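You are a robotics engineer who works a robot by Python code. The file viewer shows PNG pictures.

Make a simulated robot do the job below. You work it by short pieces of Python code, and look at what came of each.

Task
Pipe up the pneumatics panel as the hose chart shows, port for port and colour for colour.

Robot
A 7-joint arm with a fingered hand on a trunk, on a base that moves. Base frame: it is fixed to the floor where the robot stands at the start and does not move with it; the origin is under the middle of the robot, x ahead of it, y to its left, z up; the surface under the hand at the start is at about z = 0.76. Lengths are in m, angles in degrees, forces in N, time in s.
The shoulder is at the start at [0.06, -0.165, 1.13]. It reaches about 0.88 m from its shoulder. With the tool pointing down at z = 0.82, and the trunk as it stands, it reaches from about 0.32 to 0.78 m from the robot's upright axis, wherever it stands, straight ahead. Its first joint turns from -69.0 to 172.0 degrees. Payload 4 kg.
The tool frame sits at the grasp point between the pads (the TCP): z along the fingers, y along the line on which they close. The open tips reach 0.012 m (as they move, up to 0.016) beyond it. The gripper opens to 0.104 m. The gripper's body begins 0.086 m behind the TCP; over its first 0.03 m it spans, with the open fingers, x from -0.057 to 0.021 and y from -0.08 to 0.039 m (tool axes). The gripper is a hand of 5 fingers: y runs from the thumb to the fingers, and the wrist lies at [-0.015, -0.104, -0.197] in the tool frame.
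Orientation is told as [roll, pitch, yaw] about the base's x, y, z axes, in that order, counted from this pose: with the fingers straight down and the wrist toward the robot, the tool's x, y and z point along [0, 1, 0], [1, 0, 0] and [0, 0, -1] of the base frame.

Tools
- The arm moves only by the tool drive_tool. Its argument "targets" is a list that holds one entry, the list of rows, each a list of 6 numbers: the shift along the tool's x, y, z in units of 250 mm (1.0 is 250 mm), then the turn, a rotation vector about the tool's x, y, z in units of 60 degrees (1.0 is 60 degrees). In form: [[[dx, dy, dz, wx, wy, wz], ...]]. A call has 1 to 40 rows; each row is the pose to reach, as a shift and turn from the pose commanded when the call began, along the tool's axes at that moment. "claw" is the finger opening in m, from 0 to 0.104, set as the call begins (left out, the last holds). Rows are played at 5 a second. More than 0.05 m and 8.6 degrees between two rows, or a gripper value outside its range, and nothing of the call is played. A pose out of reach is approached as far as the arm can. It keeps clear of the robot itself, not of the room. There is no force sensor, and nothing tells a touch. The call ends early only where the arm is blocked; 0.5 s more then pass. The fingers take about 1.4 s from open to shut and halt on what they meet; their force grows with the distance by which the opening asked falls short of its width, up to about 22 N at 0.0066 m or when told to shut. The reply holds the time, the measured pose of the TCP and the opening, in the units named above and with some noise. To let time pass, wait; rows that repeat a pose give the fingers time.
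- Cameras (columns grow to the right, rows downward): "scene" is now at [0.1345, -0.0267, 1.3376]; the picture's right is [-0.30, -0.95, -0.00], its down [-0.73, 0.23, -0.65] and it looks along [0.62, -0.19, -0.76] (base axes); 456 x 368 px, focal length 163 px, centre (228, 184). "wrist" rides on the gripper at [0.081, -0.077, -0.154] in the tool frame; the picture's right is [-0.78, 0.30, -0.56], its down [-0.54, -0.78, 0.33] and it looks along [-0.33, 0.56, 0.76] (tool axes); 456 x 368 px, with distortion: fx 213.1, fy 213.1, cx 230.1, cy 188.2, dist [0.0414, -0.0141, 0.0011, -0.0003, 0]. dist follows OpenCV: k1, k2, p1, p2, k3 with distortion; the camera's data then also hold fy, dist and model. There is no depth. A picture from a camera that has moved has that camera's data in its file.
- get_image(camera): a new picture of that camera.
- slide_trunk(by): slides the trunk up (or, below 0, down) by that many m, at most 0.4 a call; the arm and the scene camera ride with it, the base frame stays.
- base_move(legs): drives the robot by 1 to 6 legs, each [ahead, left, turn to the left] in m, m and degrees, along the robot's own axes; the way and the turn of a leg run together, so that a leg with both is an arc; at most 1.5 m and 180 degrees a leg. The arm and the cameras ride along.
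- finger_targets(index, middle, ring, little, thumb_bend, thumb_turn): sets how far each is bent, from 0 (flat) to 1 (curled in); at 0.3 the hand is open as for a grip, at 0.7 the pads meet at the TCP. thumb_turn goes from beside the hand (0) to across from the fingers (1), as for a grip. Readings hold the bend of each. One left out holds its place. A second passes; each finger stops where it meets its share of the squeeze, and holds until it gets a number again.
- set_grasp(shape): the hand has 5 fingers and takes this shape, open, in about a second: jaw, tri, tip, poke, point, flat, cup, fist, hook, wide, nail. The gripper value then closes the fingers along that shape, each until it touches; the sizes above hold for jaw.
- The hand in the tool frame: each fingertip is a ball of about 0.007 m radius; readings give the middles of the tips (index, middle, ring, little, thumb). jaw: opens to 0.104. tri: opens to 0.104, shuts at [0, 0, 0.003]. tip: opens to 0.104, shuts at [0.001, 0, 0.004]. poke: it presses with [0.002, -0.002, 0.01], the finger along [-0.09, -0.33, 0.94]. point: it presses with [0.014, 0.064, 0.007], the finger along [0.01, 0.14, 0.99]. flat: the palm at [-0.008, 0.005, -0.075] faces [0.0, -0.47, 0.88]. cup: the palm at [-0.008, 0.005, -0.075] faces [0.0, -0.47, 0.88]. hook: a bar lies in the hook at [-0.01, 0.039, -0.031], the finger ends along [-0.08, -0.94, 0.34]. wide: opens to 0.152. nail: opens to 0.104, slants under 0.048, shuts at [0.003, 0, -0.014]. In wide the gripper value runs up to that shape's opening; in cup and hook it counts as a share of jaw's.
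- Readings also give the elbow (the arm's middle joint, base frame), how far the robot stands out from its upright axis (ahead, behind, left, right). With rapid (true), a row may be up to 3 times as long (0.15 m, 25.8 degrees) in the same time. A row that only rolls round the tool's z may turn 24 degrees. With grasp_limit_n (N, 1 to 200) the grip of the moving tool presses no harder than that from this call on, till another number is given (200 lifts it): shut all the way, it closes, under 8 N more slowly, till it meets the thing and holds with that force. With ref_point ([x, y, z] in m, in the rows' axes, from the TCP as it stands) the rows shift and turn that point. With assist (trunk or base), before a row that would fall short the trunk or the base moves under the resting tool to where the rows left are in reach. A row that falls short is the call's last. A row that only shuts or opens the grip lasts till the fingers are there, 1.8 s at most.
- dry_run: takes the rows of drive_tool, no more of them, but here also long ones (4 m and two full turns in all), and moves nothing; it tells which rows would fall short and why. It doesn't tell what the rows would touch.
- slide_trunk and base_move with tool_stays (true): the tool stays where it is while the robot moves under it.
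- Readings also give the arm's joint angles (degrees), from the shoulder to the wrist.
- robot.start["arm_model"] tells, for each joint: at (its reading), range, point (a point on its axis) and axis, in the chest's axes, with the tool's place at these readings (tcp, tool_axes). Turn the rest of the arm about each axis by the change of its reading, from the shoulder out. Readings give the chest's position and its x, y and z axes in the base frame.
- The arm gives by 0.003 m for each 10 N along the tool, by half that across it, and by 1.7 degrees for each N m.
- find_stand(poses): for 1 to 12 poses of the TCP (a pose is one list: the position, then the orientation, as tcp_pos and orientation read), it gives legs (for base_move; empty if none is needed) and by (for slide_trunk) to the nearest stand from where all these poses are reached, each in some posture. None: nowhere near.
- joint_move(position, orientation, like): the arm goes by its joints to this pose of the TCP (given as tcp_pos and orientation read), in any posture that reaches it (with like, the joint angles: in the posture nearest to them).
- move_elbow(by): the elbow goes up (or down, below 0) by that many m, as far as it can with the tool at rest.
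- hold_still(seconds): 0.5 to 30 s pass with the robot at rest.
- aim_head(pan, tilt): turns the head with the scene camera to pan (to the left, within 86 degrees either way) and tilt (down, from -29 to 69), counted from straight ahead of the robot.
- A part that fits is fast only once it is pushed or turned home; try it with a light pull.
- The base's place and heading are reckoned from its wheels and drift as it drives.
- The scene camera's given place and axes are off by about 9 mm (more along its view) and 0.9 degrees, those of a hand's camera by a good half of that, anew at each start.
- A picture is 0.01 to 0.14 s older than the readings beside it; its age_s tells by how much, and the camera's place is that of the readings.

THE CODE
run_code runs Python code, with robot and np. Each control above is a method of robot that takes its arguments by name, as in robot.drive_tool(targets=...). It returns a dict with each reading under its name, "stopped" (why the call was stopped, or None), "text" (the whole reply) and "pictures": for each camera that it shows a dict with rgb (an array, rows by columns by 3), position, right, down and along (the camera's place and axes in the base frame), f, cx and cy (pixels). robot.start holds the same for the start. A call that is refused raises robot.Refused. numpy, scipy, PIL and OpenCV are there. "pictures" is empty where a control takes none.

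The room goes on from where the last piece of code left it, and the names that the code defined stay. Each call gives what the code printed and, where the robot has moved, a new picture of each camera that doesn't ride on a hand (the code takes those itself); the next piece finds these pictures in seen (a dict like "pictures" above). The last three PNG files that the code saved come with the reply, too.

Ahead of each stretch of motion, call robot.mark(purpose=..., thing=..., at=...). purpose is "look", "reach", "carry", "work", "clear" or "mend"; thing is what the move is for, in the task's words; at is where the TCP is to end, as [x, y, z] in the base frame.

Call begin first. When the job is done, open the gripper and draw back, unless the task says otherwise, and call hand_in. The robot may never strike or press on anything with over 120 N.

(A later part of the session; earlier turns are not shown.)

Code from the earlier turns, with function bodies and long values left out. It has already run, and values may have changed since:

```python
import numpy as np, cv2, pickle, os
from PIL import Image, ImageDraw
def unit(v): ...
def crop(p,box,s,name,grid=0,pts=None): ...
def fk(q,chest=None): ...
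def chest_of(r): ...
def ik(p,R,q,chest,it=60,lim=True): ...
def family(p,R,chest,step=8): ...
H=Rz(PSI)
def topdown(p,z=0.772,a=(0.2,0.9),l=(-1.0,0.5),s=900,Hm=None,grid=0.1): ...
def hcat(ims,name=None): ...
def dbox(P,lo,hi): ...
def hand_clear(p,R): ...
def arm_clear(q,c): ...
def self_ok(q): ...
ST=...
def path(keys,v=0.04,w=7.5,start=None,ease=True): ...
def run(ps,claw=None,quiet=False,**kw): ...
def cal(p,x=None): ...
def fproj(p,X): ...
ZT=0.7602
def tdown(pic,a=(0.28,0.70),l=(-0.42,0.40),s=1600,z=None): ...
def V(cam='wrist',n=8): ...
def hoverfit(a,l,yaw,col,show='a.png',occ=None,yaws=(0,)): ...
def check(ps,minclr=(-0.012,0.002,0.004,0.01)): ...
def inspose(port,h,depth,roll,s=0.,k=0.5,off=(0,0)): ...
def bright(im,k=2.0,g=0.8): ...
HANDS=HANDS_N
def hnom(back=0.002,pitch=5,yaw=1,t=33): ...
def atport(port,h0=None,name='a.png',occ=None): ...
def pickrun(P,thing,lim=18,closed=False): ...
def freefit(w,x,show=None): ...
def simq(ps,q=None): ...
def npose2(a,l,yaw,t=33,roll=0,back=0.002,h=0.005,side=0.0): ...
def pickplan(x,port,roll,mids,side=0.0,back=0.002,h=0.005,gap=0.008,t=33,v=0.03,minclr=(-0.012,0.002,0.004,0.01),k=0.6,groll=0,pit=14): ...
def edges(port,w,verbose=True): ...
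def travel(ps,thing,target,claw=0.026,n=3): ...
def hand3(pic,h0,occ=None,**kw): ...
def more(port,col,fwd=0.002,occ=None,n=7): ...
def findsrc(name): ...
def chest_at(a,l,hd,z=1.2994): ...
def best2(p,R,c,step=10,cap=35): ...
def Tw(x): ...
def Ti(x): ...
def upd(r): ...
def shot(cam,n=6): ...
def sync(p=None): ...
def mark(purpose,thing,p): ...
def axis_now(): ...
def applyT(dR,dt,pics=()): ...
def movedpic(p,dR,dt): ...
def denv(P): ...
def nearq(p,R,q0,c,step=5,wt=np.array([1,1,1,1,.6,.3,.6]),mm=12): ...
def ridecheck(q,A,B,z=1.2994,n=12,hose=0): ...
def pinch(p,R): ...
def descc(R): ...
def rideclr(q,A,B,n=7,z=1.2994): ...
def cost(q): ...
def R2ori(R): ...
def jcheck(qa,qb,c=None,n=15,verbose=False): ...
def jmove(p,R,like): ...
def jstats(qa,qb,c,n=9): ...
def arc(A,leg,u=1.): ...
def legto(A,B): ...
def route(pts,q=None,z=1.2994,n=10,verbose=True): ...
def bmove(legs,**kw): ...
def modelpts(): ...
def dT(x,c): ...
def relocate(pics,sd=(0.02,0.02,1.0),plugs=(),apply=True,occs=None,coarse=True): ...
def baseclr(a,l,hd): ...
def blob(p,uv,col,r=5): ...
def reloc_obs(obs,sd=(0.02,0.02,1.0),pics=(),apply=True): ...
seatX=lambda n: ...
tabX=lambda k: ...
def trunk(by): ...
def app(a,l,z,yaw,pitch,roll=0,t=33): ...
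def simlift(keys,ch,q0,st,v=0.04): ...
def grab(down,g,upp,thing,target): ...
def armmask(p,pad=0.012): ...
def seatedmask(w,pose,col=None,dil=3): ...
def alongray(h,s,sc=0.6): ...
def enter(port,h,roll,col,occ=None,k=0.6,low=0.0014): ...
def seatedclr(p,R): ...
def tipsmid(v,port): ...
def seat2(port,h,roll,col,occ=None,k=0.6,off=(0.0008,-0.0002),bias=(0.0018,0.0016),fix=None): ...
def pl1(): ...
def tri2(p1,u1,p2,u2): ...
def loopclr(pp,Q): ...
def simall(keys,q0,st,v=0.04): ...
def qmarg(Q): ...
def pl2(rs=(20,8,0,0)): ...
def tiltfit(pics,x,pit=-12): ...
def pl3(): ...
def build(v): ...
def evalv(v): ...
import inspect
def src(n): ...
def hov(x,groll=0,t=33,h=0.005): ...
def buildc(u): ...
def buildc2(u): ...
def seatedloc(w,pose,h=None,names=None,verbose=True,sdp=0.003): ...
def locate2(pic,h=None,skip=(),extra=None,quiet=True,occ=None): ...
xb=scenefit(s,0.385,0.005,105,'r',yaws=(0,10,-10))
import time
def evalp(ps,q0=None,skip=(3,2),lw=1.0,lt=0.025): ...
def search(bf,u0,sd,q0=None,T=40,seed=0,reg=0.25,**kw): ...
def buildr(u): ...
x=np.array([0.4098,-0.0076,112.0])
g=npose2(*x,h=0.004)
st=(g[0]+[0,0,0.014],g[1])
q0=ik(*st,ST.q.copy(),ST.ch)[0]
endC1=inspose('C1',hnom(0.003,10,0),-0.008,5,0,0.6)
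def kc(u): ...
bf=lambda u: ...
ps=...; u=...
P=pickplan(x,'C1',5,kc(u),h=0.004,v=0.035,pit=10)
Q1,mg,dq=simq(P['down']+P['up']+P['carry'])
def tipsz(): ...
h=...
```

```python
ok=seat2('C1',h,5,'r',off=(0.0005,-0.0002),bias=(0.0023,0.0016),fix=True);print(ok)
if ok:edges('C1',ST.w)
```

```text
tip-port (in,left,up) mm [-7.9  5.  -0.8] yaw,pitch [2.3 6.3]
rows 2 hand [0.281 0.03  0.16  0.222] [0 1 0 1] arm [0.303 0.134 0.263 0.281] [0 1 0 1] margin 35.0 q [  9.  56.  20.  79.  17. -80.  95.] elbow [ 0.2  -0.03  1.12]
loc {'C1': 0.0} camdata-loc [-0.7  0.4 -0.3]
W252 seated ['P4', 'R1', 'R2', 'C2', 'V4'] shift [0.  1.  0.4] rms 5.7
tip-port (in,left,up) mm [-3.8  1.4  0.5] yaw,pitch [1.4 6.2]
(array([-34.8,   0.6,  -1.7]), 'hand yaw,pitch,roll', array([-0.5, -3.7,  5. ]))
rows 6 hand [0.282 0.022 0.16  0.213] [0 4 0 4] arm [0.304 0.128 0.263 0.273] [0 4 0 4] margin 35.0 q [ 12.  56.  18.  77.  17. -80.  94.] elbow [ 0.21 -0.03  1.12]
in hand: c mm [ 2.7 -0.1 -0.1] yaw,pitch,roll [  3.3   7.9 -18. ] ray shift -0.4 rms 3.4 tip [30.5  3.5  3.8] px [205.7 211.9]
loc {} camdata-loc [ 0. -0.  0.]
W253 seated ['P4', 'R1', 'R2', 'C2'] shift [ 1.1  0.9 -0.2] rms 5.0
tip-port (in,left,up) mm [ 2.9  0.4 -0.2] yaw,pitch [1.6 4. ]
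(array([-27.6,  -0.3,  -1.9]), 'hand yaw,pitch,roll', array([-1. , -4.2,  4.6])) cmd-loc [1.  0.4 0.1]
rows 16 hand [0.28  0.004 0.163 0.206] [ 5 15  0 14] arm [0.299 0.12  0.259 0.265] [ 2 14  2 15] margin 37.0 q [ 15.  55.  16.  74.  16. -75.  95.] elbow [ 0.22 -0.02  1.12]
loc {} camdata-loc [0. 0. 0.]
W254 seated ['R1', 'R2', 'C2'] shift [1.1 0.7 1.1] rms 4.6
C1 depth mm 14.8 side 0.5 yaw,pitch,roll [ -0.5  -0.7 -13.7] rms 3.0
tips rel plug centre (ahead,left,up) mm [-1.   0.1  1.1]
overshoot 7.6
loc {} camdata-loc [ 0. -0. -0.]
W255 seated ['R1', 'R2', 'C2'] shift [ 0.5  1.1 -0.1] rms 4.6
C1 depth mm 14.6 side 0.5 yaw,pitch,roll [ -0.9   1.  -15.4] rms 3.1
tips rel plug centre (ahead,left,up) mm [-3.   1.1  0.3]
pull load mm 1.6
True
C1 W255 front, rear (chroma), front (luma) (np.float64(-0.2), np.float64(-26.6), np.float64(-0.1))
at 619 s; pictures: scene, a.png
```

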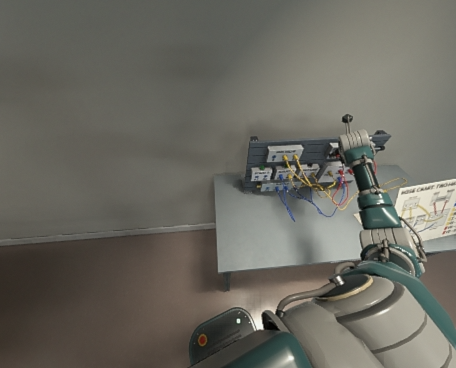

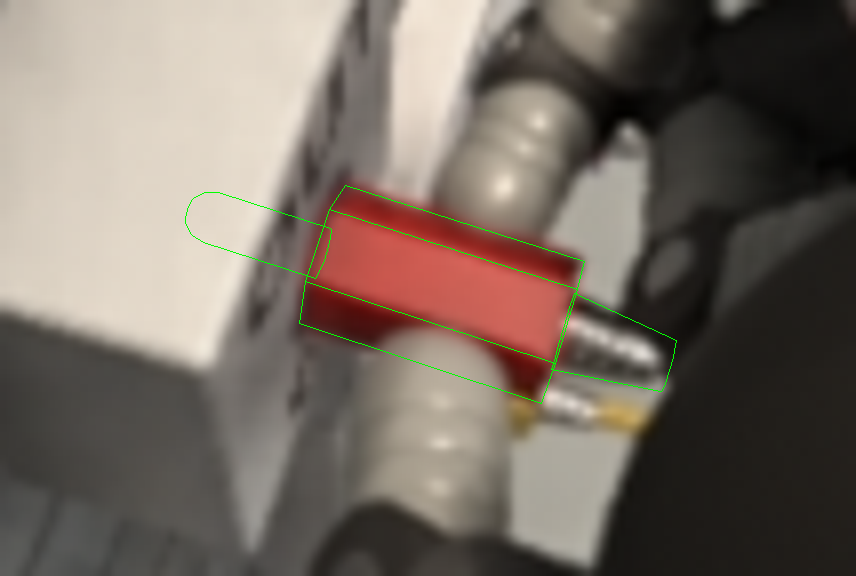

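```python
w0=ST.views['W230']
im=tdown(w0,a=(0.62,0.90),l=(0.10,0.42),s=3000,z=0.7602+0.006)
hcat([im,bright(crop(w0,(290,0,456,150),6,None),1.5)],'a.png')
src('denv');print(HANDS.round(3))
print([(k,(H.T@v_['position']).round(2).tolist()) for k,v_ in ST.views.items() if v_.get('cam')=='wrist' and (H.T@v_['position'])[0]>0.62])
```

```text
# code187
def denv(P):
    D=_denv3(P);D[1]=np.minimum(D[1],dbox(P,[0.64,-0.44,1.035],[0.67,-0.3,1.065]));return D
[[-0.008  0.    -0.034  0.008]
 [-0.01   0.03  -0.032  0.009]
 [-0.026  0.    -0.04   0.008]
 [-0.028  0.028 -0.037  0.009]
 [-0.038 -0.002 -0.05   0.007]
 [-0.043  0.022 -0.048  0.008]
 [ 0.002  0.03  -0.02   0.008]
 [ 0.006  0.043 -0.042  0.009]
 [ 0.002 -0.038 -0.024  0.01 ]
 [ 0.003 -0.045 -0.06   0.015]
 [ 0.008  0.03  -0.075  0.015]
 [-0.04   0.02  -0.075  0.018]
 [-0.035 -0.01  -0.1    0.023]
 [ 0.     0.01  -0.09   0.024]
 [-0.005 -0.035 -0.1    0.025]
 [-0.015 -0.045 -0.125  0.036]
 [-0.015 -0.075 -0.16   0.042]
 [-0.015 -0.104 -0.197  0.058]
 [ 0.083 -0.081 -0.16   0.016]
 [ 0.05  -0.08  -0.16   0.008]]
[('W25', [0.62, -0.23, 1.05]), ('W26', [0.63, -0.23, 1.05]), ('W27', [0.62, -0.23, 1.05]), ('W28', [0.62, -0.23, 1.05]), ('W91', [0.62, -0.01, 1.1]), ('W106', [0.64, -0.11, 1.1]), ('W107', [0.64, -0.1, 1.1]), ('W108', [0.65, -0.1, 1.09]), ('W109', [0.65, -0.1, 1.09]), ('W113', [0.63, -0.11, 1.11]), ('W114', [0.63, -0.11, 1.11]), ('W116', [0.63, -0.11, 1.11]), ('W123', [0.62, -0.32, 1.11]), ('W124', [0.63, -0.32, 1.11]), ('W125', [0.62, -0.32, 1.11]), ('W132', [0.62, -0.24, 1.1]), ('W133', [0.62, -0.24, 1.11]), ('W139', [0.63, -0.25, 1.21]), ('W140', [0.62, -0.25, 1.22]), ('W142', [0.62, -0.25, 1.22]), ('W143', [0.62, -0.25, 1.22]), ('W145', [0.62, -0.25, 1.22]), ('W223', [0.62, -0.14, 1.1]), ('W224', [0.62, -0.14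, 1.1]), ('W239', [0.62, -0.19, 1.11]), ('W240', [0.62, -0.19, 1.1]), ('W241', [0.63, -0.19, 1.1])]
at 619 s; pictures: a.png
```

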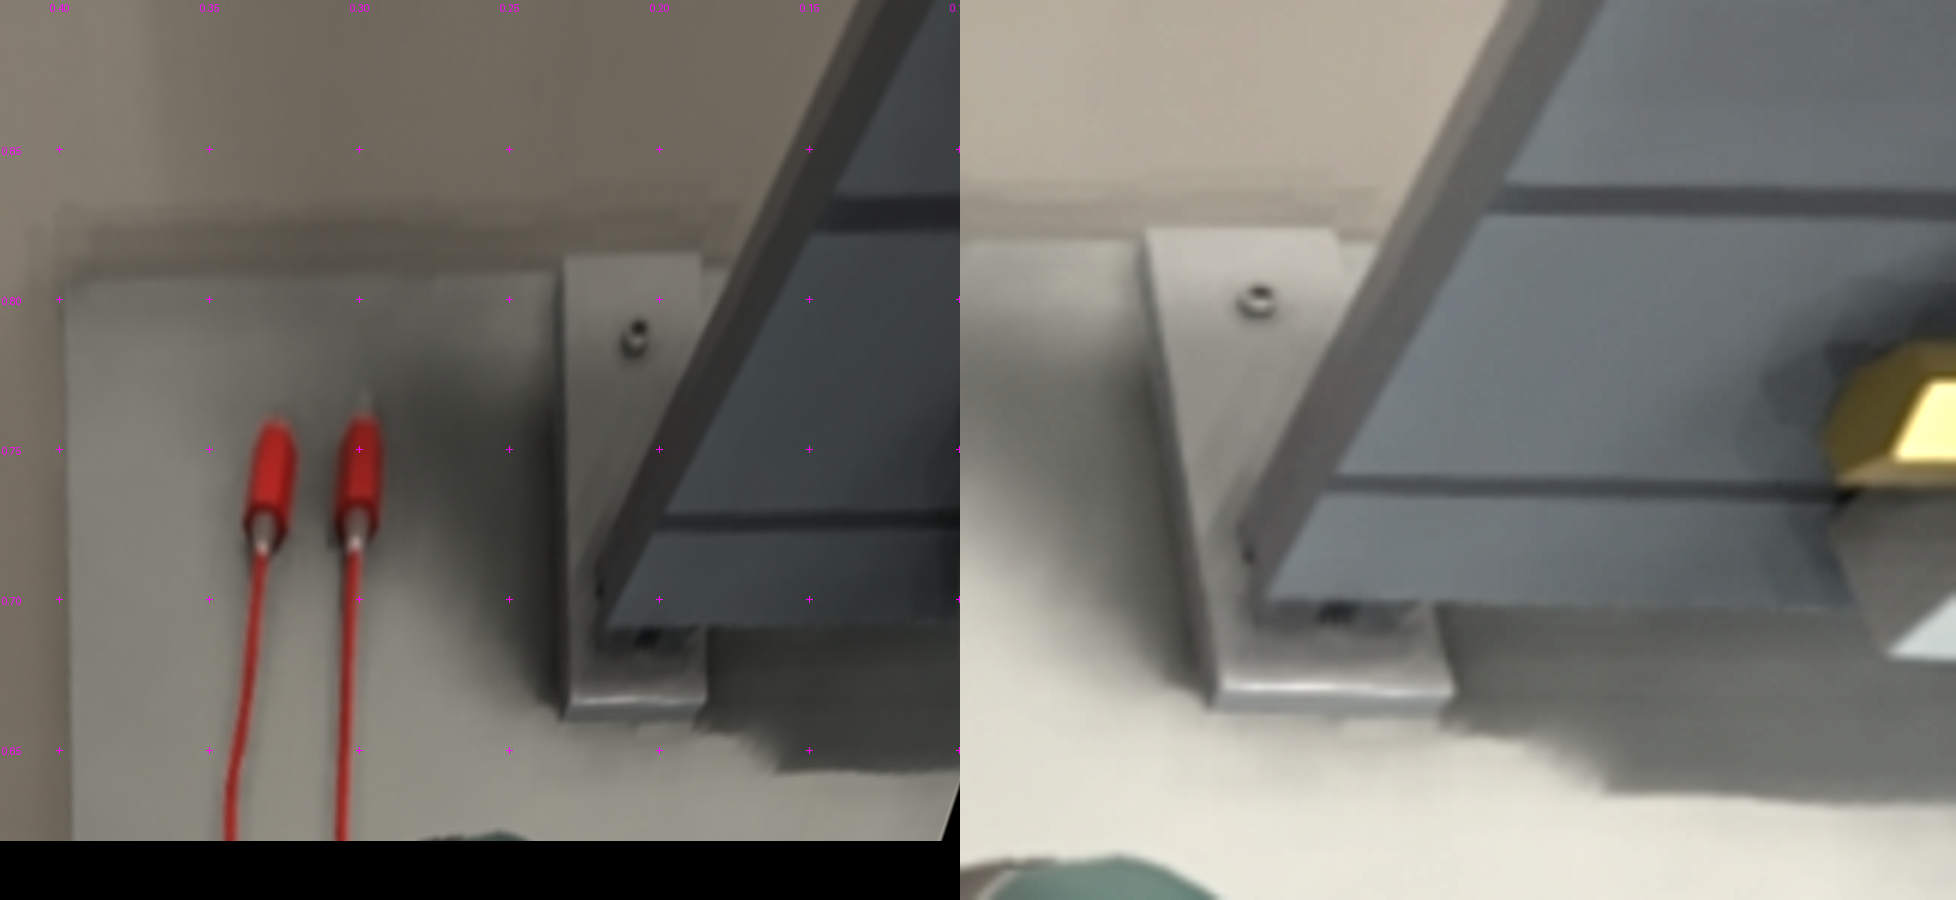

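```python
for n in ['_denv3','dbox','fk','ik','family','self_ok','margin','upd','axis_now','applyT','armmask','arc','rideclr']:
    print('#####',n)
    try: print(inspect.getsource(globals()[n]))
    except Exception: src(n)
print(ST.r['text'])
am=robot.start['arm_model'];print(am)
```

```text
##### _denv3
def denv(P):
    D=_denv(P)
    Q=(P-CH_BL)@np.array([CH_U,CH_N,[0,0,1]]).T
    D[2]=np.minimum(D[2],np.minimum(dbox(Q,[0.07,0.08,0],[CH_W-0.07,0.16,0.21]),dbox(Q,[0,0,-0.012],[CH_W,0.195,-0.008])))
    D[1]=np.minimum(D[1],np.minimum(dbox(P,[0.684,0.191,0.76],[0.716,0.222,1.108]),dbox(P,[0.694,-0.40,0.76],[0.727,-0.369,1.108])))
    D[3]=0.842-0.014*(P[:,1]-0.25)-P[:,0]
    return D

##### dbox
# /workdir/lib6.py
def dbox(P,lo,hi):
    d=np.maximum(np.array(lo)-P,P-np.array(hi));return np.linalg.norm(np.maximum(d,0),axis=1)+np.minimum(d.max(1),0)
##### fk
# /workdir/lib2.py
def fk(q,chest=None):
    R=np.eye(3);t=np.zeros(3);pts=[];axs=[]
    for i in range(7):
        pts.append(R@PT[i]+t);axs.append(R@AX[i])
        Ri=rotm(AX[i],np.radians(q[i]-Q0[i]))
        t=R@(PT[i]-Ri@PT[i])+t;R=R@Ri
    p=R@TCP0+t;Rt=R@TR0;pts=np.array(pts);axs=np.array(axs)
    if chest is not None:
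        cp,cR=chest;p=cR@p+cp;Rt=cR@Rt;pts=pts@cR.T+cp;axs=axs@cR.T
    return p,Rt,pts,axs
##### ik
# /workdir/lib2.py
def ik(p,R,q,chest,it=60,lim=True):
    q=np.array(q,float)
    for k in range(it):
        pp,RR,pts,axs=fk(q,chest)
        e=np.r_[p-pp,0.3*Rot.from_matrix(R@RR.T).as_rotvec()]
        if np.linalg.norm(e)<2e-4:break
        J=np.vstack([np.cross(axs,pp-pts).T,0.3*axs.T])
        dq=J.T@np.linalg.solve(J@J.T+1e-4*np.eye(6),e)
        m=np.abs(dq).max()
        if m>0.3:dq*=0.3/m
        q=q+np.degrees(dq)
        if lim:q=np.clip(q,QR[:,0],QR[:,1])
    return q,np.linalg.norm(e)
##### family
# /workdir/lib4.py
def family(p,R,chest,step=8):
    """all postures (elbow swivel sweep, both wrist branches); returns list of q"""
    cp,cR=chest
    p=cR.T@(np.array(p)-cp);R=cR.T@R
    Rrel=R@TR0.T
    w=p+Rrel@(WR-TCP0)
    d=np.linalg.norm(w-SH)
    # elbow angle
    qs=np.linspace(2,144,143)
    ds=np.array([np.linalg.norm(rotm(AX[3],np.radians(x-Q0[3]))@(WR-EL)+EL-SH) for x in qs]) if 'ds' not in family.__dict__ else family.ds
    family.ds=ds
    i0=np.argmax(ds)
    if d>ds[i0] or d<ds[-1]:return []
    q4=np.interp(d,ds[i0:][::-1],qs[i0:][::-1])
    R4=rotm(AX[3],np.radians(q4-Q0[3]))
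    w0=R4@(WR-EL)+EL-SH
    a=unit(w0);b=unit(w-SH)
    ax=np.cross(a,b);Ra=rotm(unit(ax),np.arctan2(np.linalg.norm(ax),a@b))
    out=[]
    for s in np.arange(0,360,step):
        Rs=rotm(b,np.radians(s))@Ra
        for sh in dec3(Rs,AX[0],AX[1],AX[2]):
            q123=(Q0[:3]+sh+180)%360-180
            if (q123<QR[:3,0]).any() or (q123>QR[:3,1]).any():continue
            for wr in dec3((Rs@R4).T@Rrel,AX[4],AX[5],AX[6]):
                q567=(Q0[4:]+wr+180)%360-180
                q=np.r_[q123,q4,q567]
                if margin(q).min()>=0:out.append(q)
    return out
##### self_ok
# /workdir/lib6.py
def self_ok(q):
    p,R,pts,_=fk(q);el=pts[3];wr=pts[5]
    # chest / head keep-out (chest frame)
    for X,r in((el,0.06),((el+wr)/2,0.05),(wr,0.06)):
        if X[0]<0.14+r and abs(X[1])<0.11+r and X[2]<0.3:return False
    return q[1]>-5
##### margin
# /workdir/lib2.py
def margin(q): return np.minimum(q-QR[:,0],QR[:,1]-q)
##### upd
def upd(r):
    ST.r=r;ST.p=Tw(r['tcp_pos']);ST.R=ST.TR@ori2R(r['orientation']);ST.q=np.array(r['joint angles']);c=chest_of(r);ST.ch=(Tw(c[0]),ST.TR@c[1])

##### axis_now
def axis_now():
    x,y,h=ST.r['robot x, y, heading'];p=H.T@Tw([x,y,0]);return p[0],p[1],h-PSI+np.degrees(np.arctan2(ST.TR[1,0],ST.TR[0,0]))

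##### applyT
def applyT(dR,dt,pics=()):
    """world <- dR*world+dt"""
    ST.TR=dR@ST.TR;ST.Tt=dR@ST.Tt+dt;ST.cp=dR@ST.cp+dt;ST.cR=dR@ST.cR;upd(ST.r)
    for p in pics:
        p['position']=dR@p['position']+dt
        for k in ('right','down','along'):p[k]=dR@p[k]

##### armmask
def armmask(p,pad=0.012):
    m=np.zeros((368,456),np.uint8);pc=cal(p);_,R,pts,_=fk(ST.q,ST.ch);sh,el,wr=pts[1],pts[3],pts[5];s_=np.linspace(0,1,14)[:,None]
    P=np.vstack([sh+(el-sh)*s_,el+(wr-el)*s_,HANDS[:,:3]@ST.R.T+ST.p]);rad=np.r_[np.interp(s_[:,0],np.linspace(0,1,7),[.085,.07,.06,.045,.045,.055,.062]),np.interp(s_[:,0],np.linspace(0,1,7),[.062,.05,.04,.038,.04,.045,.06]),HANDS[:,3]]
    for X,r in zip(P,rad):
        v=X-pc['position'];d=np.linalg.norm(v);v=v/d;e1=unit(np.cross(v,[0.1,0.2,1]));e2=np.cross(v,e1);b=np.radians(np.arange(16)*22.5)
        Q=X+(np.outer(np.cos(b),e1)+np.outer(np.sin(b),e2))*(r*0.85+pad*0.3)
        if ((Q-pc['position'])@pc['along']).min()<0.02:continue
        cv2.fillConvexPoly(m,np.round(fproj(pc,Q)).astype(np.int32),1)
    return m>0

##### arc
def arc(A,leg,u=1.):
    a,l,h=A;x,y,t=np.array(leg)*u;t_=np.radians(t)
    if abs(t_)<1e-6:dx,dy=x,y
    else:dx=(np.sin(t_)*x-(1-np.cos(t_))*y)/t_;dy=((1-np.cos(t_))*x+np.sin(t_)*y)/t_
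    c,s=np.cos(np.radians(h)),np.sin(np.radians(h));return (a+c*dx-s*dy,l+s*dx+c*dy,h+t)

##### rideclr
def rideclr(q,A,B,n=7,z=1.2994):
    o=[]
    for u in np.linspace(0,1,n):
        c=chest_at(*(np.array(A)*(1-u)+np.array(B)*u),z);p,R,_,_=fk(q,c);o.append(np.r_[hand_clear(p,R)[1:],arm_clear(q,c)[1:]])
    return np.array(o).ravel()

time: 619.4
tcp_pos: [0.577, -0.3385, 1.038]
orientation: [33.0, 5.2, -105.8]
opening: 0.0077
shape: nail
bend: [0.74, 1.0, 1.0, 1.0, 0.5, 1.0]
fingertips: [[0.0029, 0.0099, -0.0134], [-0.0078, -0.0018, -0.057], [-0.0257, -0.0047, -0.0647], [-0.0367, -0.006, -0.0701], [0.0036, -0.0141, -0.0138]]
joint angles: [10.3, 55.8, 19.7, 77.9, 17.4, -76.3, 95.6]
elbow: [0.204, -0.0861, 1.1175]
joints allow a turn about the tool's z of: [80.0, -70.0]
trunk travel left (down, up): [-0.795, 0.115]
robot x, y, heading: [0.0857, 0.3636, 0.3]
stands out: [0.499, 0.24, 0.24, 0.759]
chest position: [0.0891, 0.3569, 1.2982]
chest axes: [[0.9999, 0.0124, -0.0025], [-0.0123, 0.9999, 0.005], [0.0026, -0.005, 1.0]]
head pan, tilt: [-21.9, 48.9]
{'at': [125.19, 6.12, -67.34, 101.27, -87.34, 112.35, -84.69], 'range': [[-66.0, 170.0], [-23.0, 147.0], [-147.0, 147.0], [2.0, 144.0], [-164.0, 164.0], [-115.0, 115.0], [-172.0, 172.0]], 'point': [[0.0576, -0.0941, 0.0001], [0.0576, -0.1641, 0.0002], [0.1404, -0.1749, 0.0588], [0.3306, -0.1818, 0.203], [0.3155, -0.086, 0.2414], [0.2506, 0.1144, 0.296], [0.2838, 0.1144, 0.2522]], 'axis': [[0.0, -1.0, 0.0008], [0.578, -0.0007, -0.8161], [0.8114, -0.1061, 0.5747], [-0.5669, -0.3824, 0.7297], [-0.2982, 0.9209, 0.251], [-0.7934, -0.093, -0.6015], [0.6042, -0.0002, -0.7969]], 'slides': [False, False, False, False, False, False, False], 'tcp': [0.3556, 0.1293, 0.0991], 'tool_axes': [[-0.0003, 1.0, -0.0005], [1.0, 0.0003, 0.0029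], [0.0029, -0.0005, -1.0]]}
at 619 s; pictures: none, as the robot has not moved
```

```python
def ovl_arm(name,S=7,m=45):
    s=ST.views[name];pc=cal(s);r=s['r'];q=np.array(r['joint angles']);c=chest_of(r);c=(Tw(c[0]),ST.TR@c[1])
    p,R,pts,axs=fk(q,c);wr=pts[5];uv=fproj(pc,wr)[0];box=(int(uv[0]-m),int(uv[1]-m),int(uv[0]+m),int(uv[1]+m))
    im=crop(s,box,S,None);d=ImageDraw.Draw(im)
    def poly(X,col):
        u=(fproj(pc,X)-box[:2]+0.5)*S;d.line([tuple(a) for a in u],fill=col)
    b=np.radians(np.arange(25)*15)
    ax=axs[5];e1=axs[4];e2=np.cross(ax,e1)
    for s_ in(-0.05,0.05):poly(wr+ax*s_+(np.outer(np.cos(b),e1)+np.outer(np.sin(b),e2))*0.04,(0,255,0) if s_>0 else (255,255,0))
    for i in (15,16,18):
        X=HANDS[i,:3]@R.T+p;v_=unit(X-pc['position']);f1=unit(np.cross(v_,[0.1,0.2,1]));f2=np.cross(v_,f1)
        poly(X+(np.outer(np.cos(b),f1)+np.outer(np.sin(b),f2))*HANDS[i,3],(255,0,255))
    return im
names=[k for k,v_ in ST.views.items() if k[0]=='S' and 'r' in v_][-8:];print(names)
s=V('scene')
hcat([ovl_arm(n) for n in('S231','S243','S%d'%ST.n)],'a.png')
```

```text
['S220', 'S226', 'S227', 'S231', 'S232', 'S234', 'S243', 'S249']
at 619 s; pictures: a.png
```

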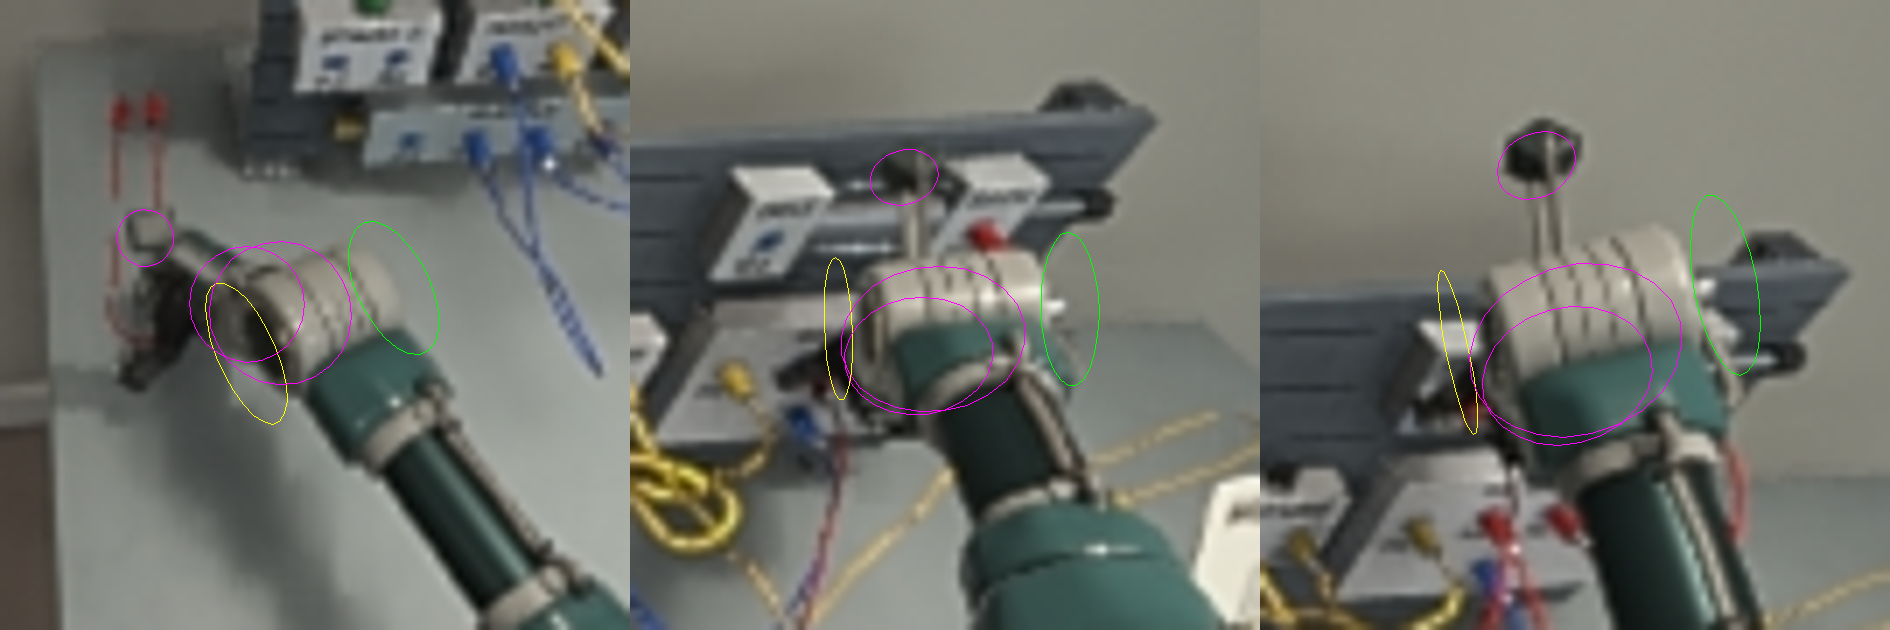

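```python
def gapD(P):
    return np.array([dbox(P,[0.667,-0.405,0.782],[0.685,0.229,1.108]),dbox(P,[0.684,0.191,0.76],[0.717,0.222,1.112]),np.minimum(dbox(P,[0.665,0.185,0.75],[0.815,0.231,0.768]),dbox(P,[0.782,0.203,0.75],[0.792,0.213,0.775])),0.842-0.014*(P[:,1]-0.25)-P[:,0]])
def gapclr(p,R,q=None,c=None):
    S=np.vstack([HANDS[:17],[[0.083,-0.081,-0.16,0.019],[0.05,-0.08,-0.16,0.008],[0.002,0.02,-0.014,0.007],[0.002,-0.02,-0.015,0.007]]]).copy();S[16,3]=0.038
    P_=S[:,:3]@R.T+p;rad=S[:,3]
    if q is None:P_=np.vstack([P_,p+R@[-0.015,-0.104,-0.197]]);rad=np.r_[rad,0.046]
    else:
        _,_,pts,axs=fk(q,c or ST.ch);sh,el,wr=pts[1],pts[3],pts[5];s_=np.linspace(0,1,9)[:-1,None]
        P_=np.vstack([P_,wr+axs[5]*0.011,wr-axs[5]*0.011,el+(wr-el)*s_,sh+(el-sh)*s_]);rad=np.r_[rad,0.038,0.038,[.062,.055,.045,.04,.036,.036,.04,.04],[.085,.07,.06,.05,.045,.045,.05,.055]]
    return (gapD(P_@H)-rad).min(1)
for a_,l_ in((0.757,0.074),(0.763,0.069),(0.752,0.15)):
  for roll in(0,5,10):
    best=max([(gapclr(*npose2(a_,l_,y,35,roll,0,0.004))[[0,1,3]].min(),y) for y in range(-75,-20,1)])
    G=npose2(a_,l_,best[1],35,roll,0,0.004);print(a_,l_,roll,best[1],gapclr(*G).round(3),hand_clear(*G)[0].round(4))
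G=npose2(0.757,0.074,-56,35,4,0,0.004)
poses={'G':G,'ap':app(0.765,0.22,0.87,-56,0,4,35),'lift':app(0.755,0.30,1.04,-56,15,4,35),'lay':app(0.45,0.15,0.78,-30,0,0),'P1':inspose('P1',hnom(0.003,10,0),0.015,5,1,1),'A1':inspose('A1',hnom(0.003,10,0),0.015,5,1,1)}
def bestm(p,R,c):
    b=(-99,None)
    for q in family(p,R,c,20):
        if not self_ok(q):continue
        m=min(qmarg(q[None]),abs(q[5])*2,gapclr(p,R,q,c)[[0,1,3]].min()*3000 if pinch(p,R)[0]>0.7 else 99,arm_clear(q,c)[0]*1000)
        if m>b[0]:b=(m,q)
    return b
res=[];t0=time.time()
for a_ in(0.15,0.25,0.35,0.45):
  for hd in(-30,-10,10):
    for z in(1.2,1.3,1.4):
        l_=0.66
        while baseclr(a_,l_,hd)<0.05:l_+=0.01
        c=chest_at(a_,l_,hd,z);m={k:round(bestm(*v_,c)[0]) for k,v_ in poses.items()};res.append((min(m.values()),a_,round(l_,2),hd,z,m))
for r_ in sorted(res,key=lambda x:-x[0])[:14]:print(r_)
print(time.time()-t0)
```

```text
0.757 0.074 0 -62 [0.004 0.015 0.035 0.003] -0.0036
0.757 0.074 5 -66 [0.005 0.017 0.037 0.004] -0.0047
0.757 0.074 10 -70 [0.007 0.018 0.038 0.007] -0.0058
0.763 0.069 0 -56 [0.004 0.015 0.041 0.004] -0.0036
0.763 0.069 5 -62 [0.008 0.02  0.041 0.009] -0.0047
0.763 0.069 10 -66 [0.01  0.019 0.042 0.011] -0.0058
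0.752 0.15 0 -73 [ 0.009 -0.023 -0.01  -0.021] -0.0036
0.752 0.15 5 -75 [ 0.009 -0.023 -0.011 -0.014] -0.0047
0.752 0.15 10 -75 [ 0.007 -0.025 -0.011 -0.001] -0.0058
(-30, 0.25, 0.7, -10, 1.2, {'G': -9, 'ap': -30, 'lift': 10, 'lay': 34, 'P1': 51, 'A1': 38})
(-30, 0.25, 0.66, 10, 1.2, {'G': -9, 'ap': -30, 'lift': 6, 'lay': 22, 'P1': 37, 'A1': 24})
(-30, 0.25, 0.66, 10, 1.3, {'G': -9, 'ap': -30, 'lift': 12, 'lay': 26, 'P1': 39, 'A1': 32})
(-30, 0.35, 0.75, -30, 1.2, {'G': -9, 'ap': -30, 'lift': 13, 'lay': 42, 'P1': 61, 'A1': 52})
(-30, 0.35, 0.7, -10, 1.2, {'G': -9, 'ap': -30, 'lift': 3, 'lay': 22, 'P1': 43, 'A1': 23})
(-30, 0.35, 0.7, -10, 1.3, {'G': -9, 'ap': -30, 'lift': 5, 'lay': 25, 'P1': 44, 'A1': 37})
(-30, 0.35, 0.68, 10, 1.2, {'G': -9, 'ap': -30, 'lift': 7, 'lay': 40, 'P1': 35, 'A1': 15})
(-30, 0.35, 0.68, 10, 1.3, {'G': -9, 'ap': -30, 'lift': 10, 'lay': 19, 'P1': 30, 'A1': 34})
(-30, 0.35, 0.68, 10, 1.4, {'G': -9, 'ap': -30, 'lift': 9, 'lay': 48, 'P1': 36, 'A1': 30})
(-30, 0.45, 0.75, -30, 1.2, {'G': -9, 'ap': -30, 'lift': 4, 'lay': 34, 'P1': 52, 'A1': 35})
(-30, 0.45, 0.75, -30, 1.3, {'G': -9, 'ap': -30, 'lift': 10, 'lay': 35, 'P1': 56, 'A1': 46})
(-30, 0.45, 0.7, -10, 1.2, {'G': -9, 'ap': -30, 'lift': 4, 'lay': 19, 'P1': 34, 'A1': 12})
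(-30, 0.45, 0.7, -10, 1.4, {'G': -9, 'ap': -30, 'lift': 5, 'lay': 43, 'P1': 36, 'A1': 30})
(-30, 0.45, 0.69, 10, 1.3, {'G': -9, 'ap': -30, 'lift': 7, 'lay': 34, 'P1': 27, 'A1': 36})
13.375594854354858
at 619 s; pictures: none, as the robot has not moved
```

```python
for l_,z_ in((0.26,0.86),(0.18,0.84),(0.11,0.82)):
    best=max([(gapclr(*app(a_,l_,z_,y,0,ro,35))[[0,1,3]].min(),round(a_,3),y,ro) for y in range(-95,-55,5) for ro in range(0,40,5) for a_ in np.arange(0.75,0.80,0.005)])
    print(l_,z_,best)
for t_ in(25,30,33,35):
  for roll in(3,6,9):
    best=max([(gapclr(*npose2(a_,0.069,y,t_,roll,0,0.004))[[0,1,3]].min(),round(a_,3),y) for y in range(-75,-40,2) for a_ in np.arange(0.755,0.785,0.002)])
    G=npose2(best[1],0.069,best[2],t_,roll,0,0.004);P_=HANDS[:,:3]@G[1].T+G[0];print(t_,roll,np.round(best,3),gapclr(*G).round(3),'low',((P_[:,2]-HANDS[:,3]-ZT)[:7]*1000).round(1))
```

```text
0.26 0.86 (np.float64(0.034865398023486024), np.float64(0.765), -85, 35)
0.18 0.84 (np.float64(0.008334140175280239), np.float64(0.8), -80, 35)
0.11 0.82 (np.float64(0.01570327726981942), np.float64(0.785), -85, 35)
25 3 [  0.002   0.755 -61.   ] [0.002 0.026 0.056 0.002] low [10.4  5.2  8.3  2.2 13.4  7.2  0.9]
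25 6 [  0.004   0.761 -59.   ] [0.005 0.024 0.059 0.004] low [11.2  4.4  9.   1.6 14.2  6.8  0.1]
25 9 [  0.008   0.765 -61.   ] [0.008 0.025 0.06  0.008] low [11.9  3.6  9.8  0.9 15.   6.4 -0.6]
30 3 [  0.004   0.759 -61.   ] [0.004 0.023 0.048 0.004] low [ 8.9  3.6  5.1 -1.   8.8  2.3  0.7]
30 6 [  0.008   0.765 -59.   ] [0.008 0.02  0.051 0.008] low [ 9.6  2.8  5.9 -1.7  9.7  2.  -0.1]
30 9 [  0.011   0.771 -57.   ] [0.011 0.016 0.053 0.011] low [10.4  2.   6.6 -2.3 10.6  1.6 -0.9]
33 3 [  0.006   0.763 -59.   ] [0.006 0.019 0.044 0.006] low [ 7.9  2.5  3.1 -2.9  6.1 -0.6  0.5]
33 6 [  0.009   0.769 -57.   ] [0.009 0.016 0.047 0.009] low [ 8.7  1.8  3.9 -3.6  7.  -0.9 -0.2]
33 9 [  0.012   0.773 -57.   ] [0.012 0.015 0.049 0.013] low [ 9.4  1.   4.7 -4.3  7.8 -1.3 -1. ]
35 3 [  0.008   0.771 -51.   ] [0.008 0.008 0.045 0.009] low [ 7.2  1.9  1.8 -4.3  4.2 -2.5  0.4]
35 6 [  0.011   0.769 -59.   ] [0.011 0.018 0.043 0.011] low [ 8.   1.1  2.6 -4.9  5.1 -2.9 -0.4]
35 9 [  0.014   0.775 -57.   ] [0.014 0.015 0.046 0.014] low [ 8.7  0.3  3.4 -5.6  6.  -3.2 -1.1]
at 619 s; pictures: none, as the robot has not moved
```

```python
from scipy.optimize import minimize
def gapall(p,R):
    S=np.vstack([HANDS[:17],[[0.083,-0.081,-0.16,0.019],[0.05,-0.08,-0.16,0.008],[0.002,0.02,-0.014,0.007],[0.002,-0.02,-0.015,0.007],[-0.015,-0.104,-0.197,0.044]]]).copy();S[16,3]=0.038
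    return gapD((S[:,:3]@R.T+p)@H)-S[:,3]
for l_,z_ in((0.28,0.86),(0.24,0.85),(0.20,0.84),(0.16,0.83),(0.12,0.82),(0.09,0.80)):
    def f(u):
        D=gapall(*app(u[0]/100,l_,z_,u[1],u[2],u[3],30))[[0,1,3]];return 0.002*np.log(np.exp(-D/0.002).sum())+2e-6*((u[1]+70)**2+u[2]**2+(u[3]-15)**2)
    r_=minimize(f,[78,-80,0,30],method='Nelder-Mead',options=dict(maxiter=600));u=r_.x;D=gapall(*app(u[0]/100,l_,z_,u[1],u[2],u[3],30));print(l_,z_,u.round(1),D.min(1).round(3),D.argmin(1))
```

```text
0.28 0.86 [  76.2 -103.8   -3.4   72.7] [0.068 0.065 0.079 0.066] [17 19  6  8]
0.24 0.85 [  77.4 -116.9   -1.2   66.2] [0.046 0.044 0.052 0.045] [17  7  6  4]
0.2 0.84 [ 79.8 -60.5   0.   20.9] [0.038 0.009 0.052 0.009] [11 13 19  8]
0.16 0.83 [ 79.1 -89.5 -47.7  39. ] [0.032 0.02  0.048 0.019] [10 11  6  8]
0.12 0.82 [ 79.2 -87.3  -0.   36.8] [0.033 0.019 0.037 0.017] [10 13  5  8]
0.09 0.8 [ 78.4 -67.9 -15.7  31.9] [0.026 0.029 0.058 0.024] [13 21  5  8]
at 619 s; pictures: none, as the robot has not moved
```

```python
G=npose2(0.765,0.069,-59,30,6,0,0.004)
poses={'out':app(0.785,0.30,0.87,-87,0,37,30),'mid':app(0.791,0.17,0.835,-87,0,37,30),'G':G,'lift':app(0.775,0.30,1.03,-80,10,30,30),'lay':app(0.45,0.15,0.78,-30,0,0),'pick':npose2(0.45,0.3,45),'P1':inspose('P1',hnom(0.003,10,0),0.015,5,1,1),'A1':inspose('A1',hnom(0.003,10,0),0.015,5,1,1)}
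def armgap(q,c):
    _,_,pts,axs=fk(q,c);sh,el,wr=pts[1],pts[3],pts[5];s_=np.linspace(0,1,9)[:-1,None]
    P_=np.vstack([el+(wr-el)*s_,sh+(el-sh)*s_]);rad=np.r_[[.062,.055,.045,.04,.036,.036,.04,.04],[.085,.07,.06,.05,.045,.045,.05,.055]]
    return (gapD(P_@H)-rad).min(1)
def bestm(p,R,c):
    b=(-99,None)
    for q in family(p,R,c,20):
        if not self_ok(q) or q[2]<-60 or q[2]>110:continue
        m=min(qmarg(q[None]),abs(q[5])*2,armgap(q,c).min()*1500,arm_clear(q,c)[0]*1000)
        if m>b[0]:b=(m,q)
    return b
res=[];t0=time.time()
for a_ in(0.15,0.25,0.35,0.45):
  for hd in(-30,-10,10):
    for z in(1.2,1.3):
        l_=0.66
        while baseclr(a_,l_,hd)<0.05:l_+=0.01
        c=chest_at(a_,l_,hd,z);m={k:round(bestm(*v_,c)[0]) for k,v_ in poses.items()};res.append((min(m.values()),a_,round(l_,2),hd,z,m))
for r_ in sorted(res,key=lambda x:-x[0])[:14]:print(r_)
print(time.time()-t0)
```

```text
(18, 0.35, 0.68, 10, 1.3, {'out': 20, 'mid': 23, 'G': 25, 'lift': 22, 'lay': 18, 'pick': 27, 'P1': 29, 'A1': 27})
(7, 0.35, 0.7, -10, 1.2, {'out': 7, 'mid': 19, 'G': 15, 'lift': 11, 'lay': 22, 'pick': 11, 'P1': 43, 'A1': 23})
(7, 0.45, 0.7, -10, 1.3, {'out': 14, 'mid': 21, 'G': 21, 'lift': 7, 'lay': 17, 'pick': 12, 'P1': 31, 'A1': 27})
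(5, 0.45, 0.69, 10, 1.3, {'out': 29, 'mid': 25, 'G': 29, 'lift': 10, 'lay': 22, 'pick': 28, 'P1': 25, 'A1': 5})
(2, 0.35, 0.7, -10, 1.3, {'out': 12, 'mid': 18, 'G': 17, 'lift': 2, 'lay': 25, 'pick': 20, 'P1': 44, 'A1': 37})
(1, 0.45, 0.7, -10, 1.2, {'out': 9, 'mid': 13, 'G': 13, 'lift': 16, 'lay': 8, 'pick': 1, 'P1': 34, 'A1': 12})
(-5, 0.25, 0.66, 10, 1.3, {'out': 18, 'mid': 24, 'G': -5, 'lift': 10, 'lay': 26, 'pick': 8, 'P1': 39, 'A1': 32})
(-11, 0.25, 0.7, -10, 1.2, {'out': 9, 'mid': 22, 'G': -11, 'lift': 1, 'lay': 34, 'pick': 22, 'P1': 51, 'A1': 38})
(-99, 0.15, 0.7, -30, 1.2, {'out': -99, 'mid': -99, 'G': -99, 'lift': -99, 'lay': 36, 'pick': 63, 'P1': 56, 'A1': 38})
(-99, 0.15, 0.7, -30, 1.3, {'out': -99, 'mid': -99, 'G': -99, 'lift': -99, 'lay': 41, 'pick': 54, 'P1': 54, 'A1': 46})
(-99, 0.15, 0.7, -10, 1.2, {'out': 14, 'mid': -99, 'G': -99, 'lift': 3, 'lay': 37, 'pick': 32, 'P1': 54, 'A1': 42})
(-99, 0.15, 0.7, -10, 1.3, {'out': 17, 'mid': -99, 'G': -99, 'lift': 11, 'lay': 40, 'pick': 37, 'P1': 62, 'A1': 48})
(-99, 0.15, 0.66, 10, 1.2, {'out': 16, 'mid': 32, 'G': -99, 'lift': 9, 'lay': 31, 'pick': 17, 'P1': 47, 'A1': 30})
(-99, 0.15, 0.66, 10, 1.3, {'out': 28, 'mid': 39, 'G': -99, 'lift': 14, 'lay': 33, 'pick': 28, 'P1': 48, 'A1': 43})
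9.699702262878418
at 619 s; pictures: none, as the robot has not moved
```

```python
res=[];t0=time.time()
for a_ in(0.28,0.36,0.44):
  for hd in(0,15,30,45):
    for dl in(0,0.06,0.12):
      for z in(1.2,1.3):
        l_=0.66
        while baseclr(a_,l_,hd)<0.05:l_+=0.01
        l_+=dl
        c=chest_at(a_,l_,hd,z);m={}
        for k in('G','lift','out','mid','lay','pick','P1','A1'):
            m[k]=round(bestm(*poses[k],c)[0])
            if m[k]<10:break
        res.append((min(m.values()),a_,round(l_,2),hd,z,m))
for r_ in sorted(res,key=lambda x:-x[0])[:16]:print(r_)
print(time.time()-t0)
r_=sorted(res,key=lambda x:-x[0])[0];c=chest_at(*r_[1:5])
for k in poses:
    m,q=bestm(*poses[k],c);print(k,q.round(),armgap(q,c).round(3),(H.T@fk(q,c)[2][3]).round(2))
```

```text
(25, 0.36, 0.81, 15, 1.2, {'G': 31, 'lift': 25, 'out': 41, 'mid': 44, 'lay': 25, 'pick': 27, 'P1': 45, 'A1': 41})
(24, 0.44, 0.83, 15, 1.3, {'G': 28, 'lift': 24, 'out': 45, 'mid': 42, 'lay': 26, 'pick': 28, 'P1': 44, 'A1': 34})
(23, 0.44, 0.78, 0, 1.3, {'G': 34, 'lift': 34, 'out': 37, 'mid': 29, 'lay': 26, 'pick': 23, 'P1': 39, 'A1': 32})
(22, 0.44, 0.77, 15, 1.3, {'G': 35, 'lift': 25, 'out': 40, 'mid': 33, 'lay': 31, 'pick': 22, 'P1': 35, 'A1': 25})
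(19, 0.36, 0.78, 0, 1.2, {'G': 29, 'lift': 21, 'out': 19, 'mid': 27, 'lay': 25, 'pick': 22, 'P1': 45, 'A1': 34})
(16, 0.44, 0.81, 30, 1.3, {'G': 24, 'lift': 16, 'out': 28, 'mid': 41, 'lay': 24, 'pick': 21, 'P1': 28, 'A1': 23})
(15, 0.28, 0.79, 15, 1.2, {'G': 15, 'lift': 28, 'out': 28, 'mid': 43, 'lay': 27, 'pick': 22, 'P1': 46, 'A1': 37})
(15, 0.36, 0.75, 15, 1.3, {'G': 24, 'lift': 30, 'out': 45, 'mid': 34, 'lay': 15, 'pick': 26, 'P1': 35, 'A1': 27})
(14, 0.44, 0.77, 15, 1.2, {'G': 36, 'lift': 17, 'out': 33, 'mid': 32, 'lay': 42, 'pick': 14, 'P1': 36, 'A1': 35})
(13, 0.28, 0.7, 30, 1.3, {'G': 13, 'lift': 37, 'out': 28, 'mid': 41, 'lay': 13, 'pick': 27, 'P1': 32, 'A1': 25})
(13, 0.36, 0.75, 30, 1.3, {'G': 24, 'lift': 25, 'out': 25, 'mid': 42, 'lay': 13, 'pick': 22, 'P1': 31, 'A1': 40})
(13, 0.44, 0.71, 15, 1.3, {'G': 33, 'lift': 13, 'out': 21, 'mid': 26, 'lay': 15, 'pick': 21, 'P1': 25, 'A1': 27})
(12, 0.36, 0.72, 0, 1.3, {'G': 26, 'lift': 12, 'out': 21, 'mid': 24, 'lay': 21, 'pick': 14, 'P1': 39, 'A1': 31})
(12, 0.44, 0.72, 0, 1.3, {'G': 30, 'lift': 22, 'out': 25, 'mid': 26, 'lay': 12, 'pick': 25, 'P1': 33, 'A1': 23})
(12, 0.44, 0.78, 0, 1.2, {'G': 35, 'lift': 23, 'out': 32, 'mid': 24, 'lay': 21, 'pick': 12, 'P1': 39, 'A1': 33})
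(10, 0.28, 0.76, 45, 1.2, {'G': 10, 'lift': 35, 'out': 37, 'mid': 31, 'lay': 33, 'pick': 19, 'P1': 31, 'A1': 44})
20.927814722061157
out [   3.  106.  -47.  107. -109.   59.   53.] [0.119 0.125 0.314 0.055] [0.56 0.34 1.28]
mid [ -3. 101. -49.  81. -97.  46.  29.] [0.034 0.029 0.242 0.05 ] [0.56 0.34 1.25]
G [ 44.  35. 102.  48.  97.  47. -80.] [0.05  0.021 0.123 0.028] [0.69 0.5  1.  ]
lift [  37.  113.  -54.  118. -109.   90.   37.] [0.173 0.177 0.437 0.069] [0.48 0.33 1.3 ]
lay [-10.   2. 107.  99.  15. -56.  40.] [0.244 0.263 0.279 0.289] [0.41 0.61 0.87]
pick [130.  98. 100.  90. 107.  88.  55.] [0.134 0.151 0.344 0.278] [0.5  0.32 1.15]
P1 [-16.  22.  92.  87.  32. -68.  29.] [0.131 0.148 0.228 0.289] [0.42 0.5  0.9 ]
A1 [129.  54. 100. 111. -47. -61. -77.] [0.105 0.122 0.333 0.101] [0.68 0.42 1.31]
at 619 s; pictures: none, as the robot has not moved
```

```python
RIDE=app(0.76,0.36,0.97,-80,0,35,30)
kin=[app(0.785,0.29,0.885,-87,0,37,30),app(0.791,0.19,0.84,-87,0,37,30),app(0.79,0.12,0.82,-87,0,36,30),app(0.778,0.083,0.80,-70,0,21,30),app(0.766,0.069,0.785,-60,0,8,30),G]
kout=[app(0.767,0.072,0.785,-60,0,8,30),app(0.78,0.10,0.81,-72,0,23,30),app(0.79,0.15,0.85,-87,0,36,30),app(0.79,0.22,0.93,-87,0,36,30),app(0.77,0.30,1.03,-78,5,30,30),app(0.64,0.32,1.03,-55,5,18),app(0.52,0.31,0.98,-35,0,8),app(0.44,0.22,0.86,-20,0,3),app(0.40,0.12,0.78,-15,0,0)]
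seq=path(kin,v=0.04,start=RIDE,ease=False)+path(kout,v=0.04,start=G,ease=False);print(len(seq))
def simc(ps,q,c):
    Q=[];dq=0
    for p,R in ps:
        q2,e=ik(p,R,q,c)
        if e>1e-3:return None,99
        dq=max(dq,np.abs(q2-q).max());q=q2;Q.append(q)
    return np.array(Q),dq
res=[]
for st_ in((0.42,0.79,10),(0.44,0.78,0),(0.44,0.83,15),(0.38,0.78,10),(0.48,0.82,0),(0.48,0.85,10),(0.46,0.85,-10)):
  for z in(1.3,1.2):
    c=chest_at(*st_,z)
    for q in family(*RIDE,c,20):
        if not self_ok(q):continue
        Q,dq=simc(seq,q,c)
        if Q is None:continue
        ag=np.min([armgap(q_,c) for q_ in Q[::2]],0);res.append((round(min(qmarg(Q),ag.min()*1500,45-dq*1.5),1),st_,z,q.round(),round(qmarg(Q)),round(dq),ag.round(3),Q[-1].round(),all(self_ok(x) for x in Q)))
for r_ in sorted(res,key=lambda x:-x[0])[:12]:print(r_)
topdown(cal(s),0.0,(-0.3,0.9),(0.2,1.7),700).save('a.png')
```

```text
41
(np.float64(-160.5), (0.44, 0.83, 15), 1.3, array([ 80.,  -0., 115., 128., -54., -55.,  65.]), 0, 16, array([ 0.052,  0.021,  0.16 , -0.107]), array([-15.,  24., 147.,  51.,  36., -56., -27.]), True)
(np.float64(-198.1), (0.48, 0.85, 10), 1.3, array([ 79.,  -1., 115., 129., -51., -58.,  59.]), 0, 18, array([ 0.054,  0.023,  0.16 , -0.132]), array([-19.,  29., 147.,  42.,  37., -55., -31.]), True)
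at 619 s; pictures: a.png
```

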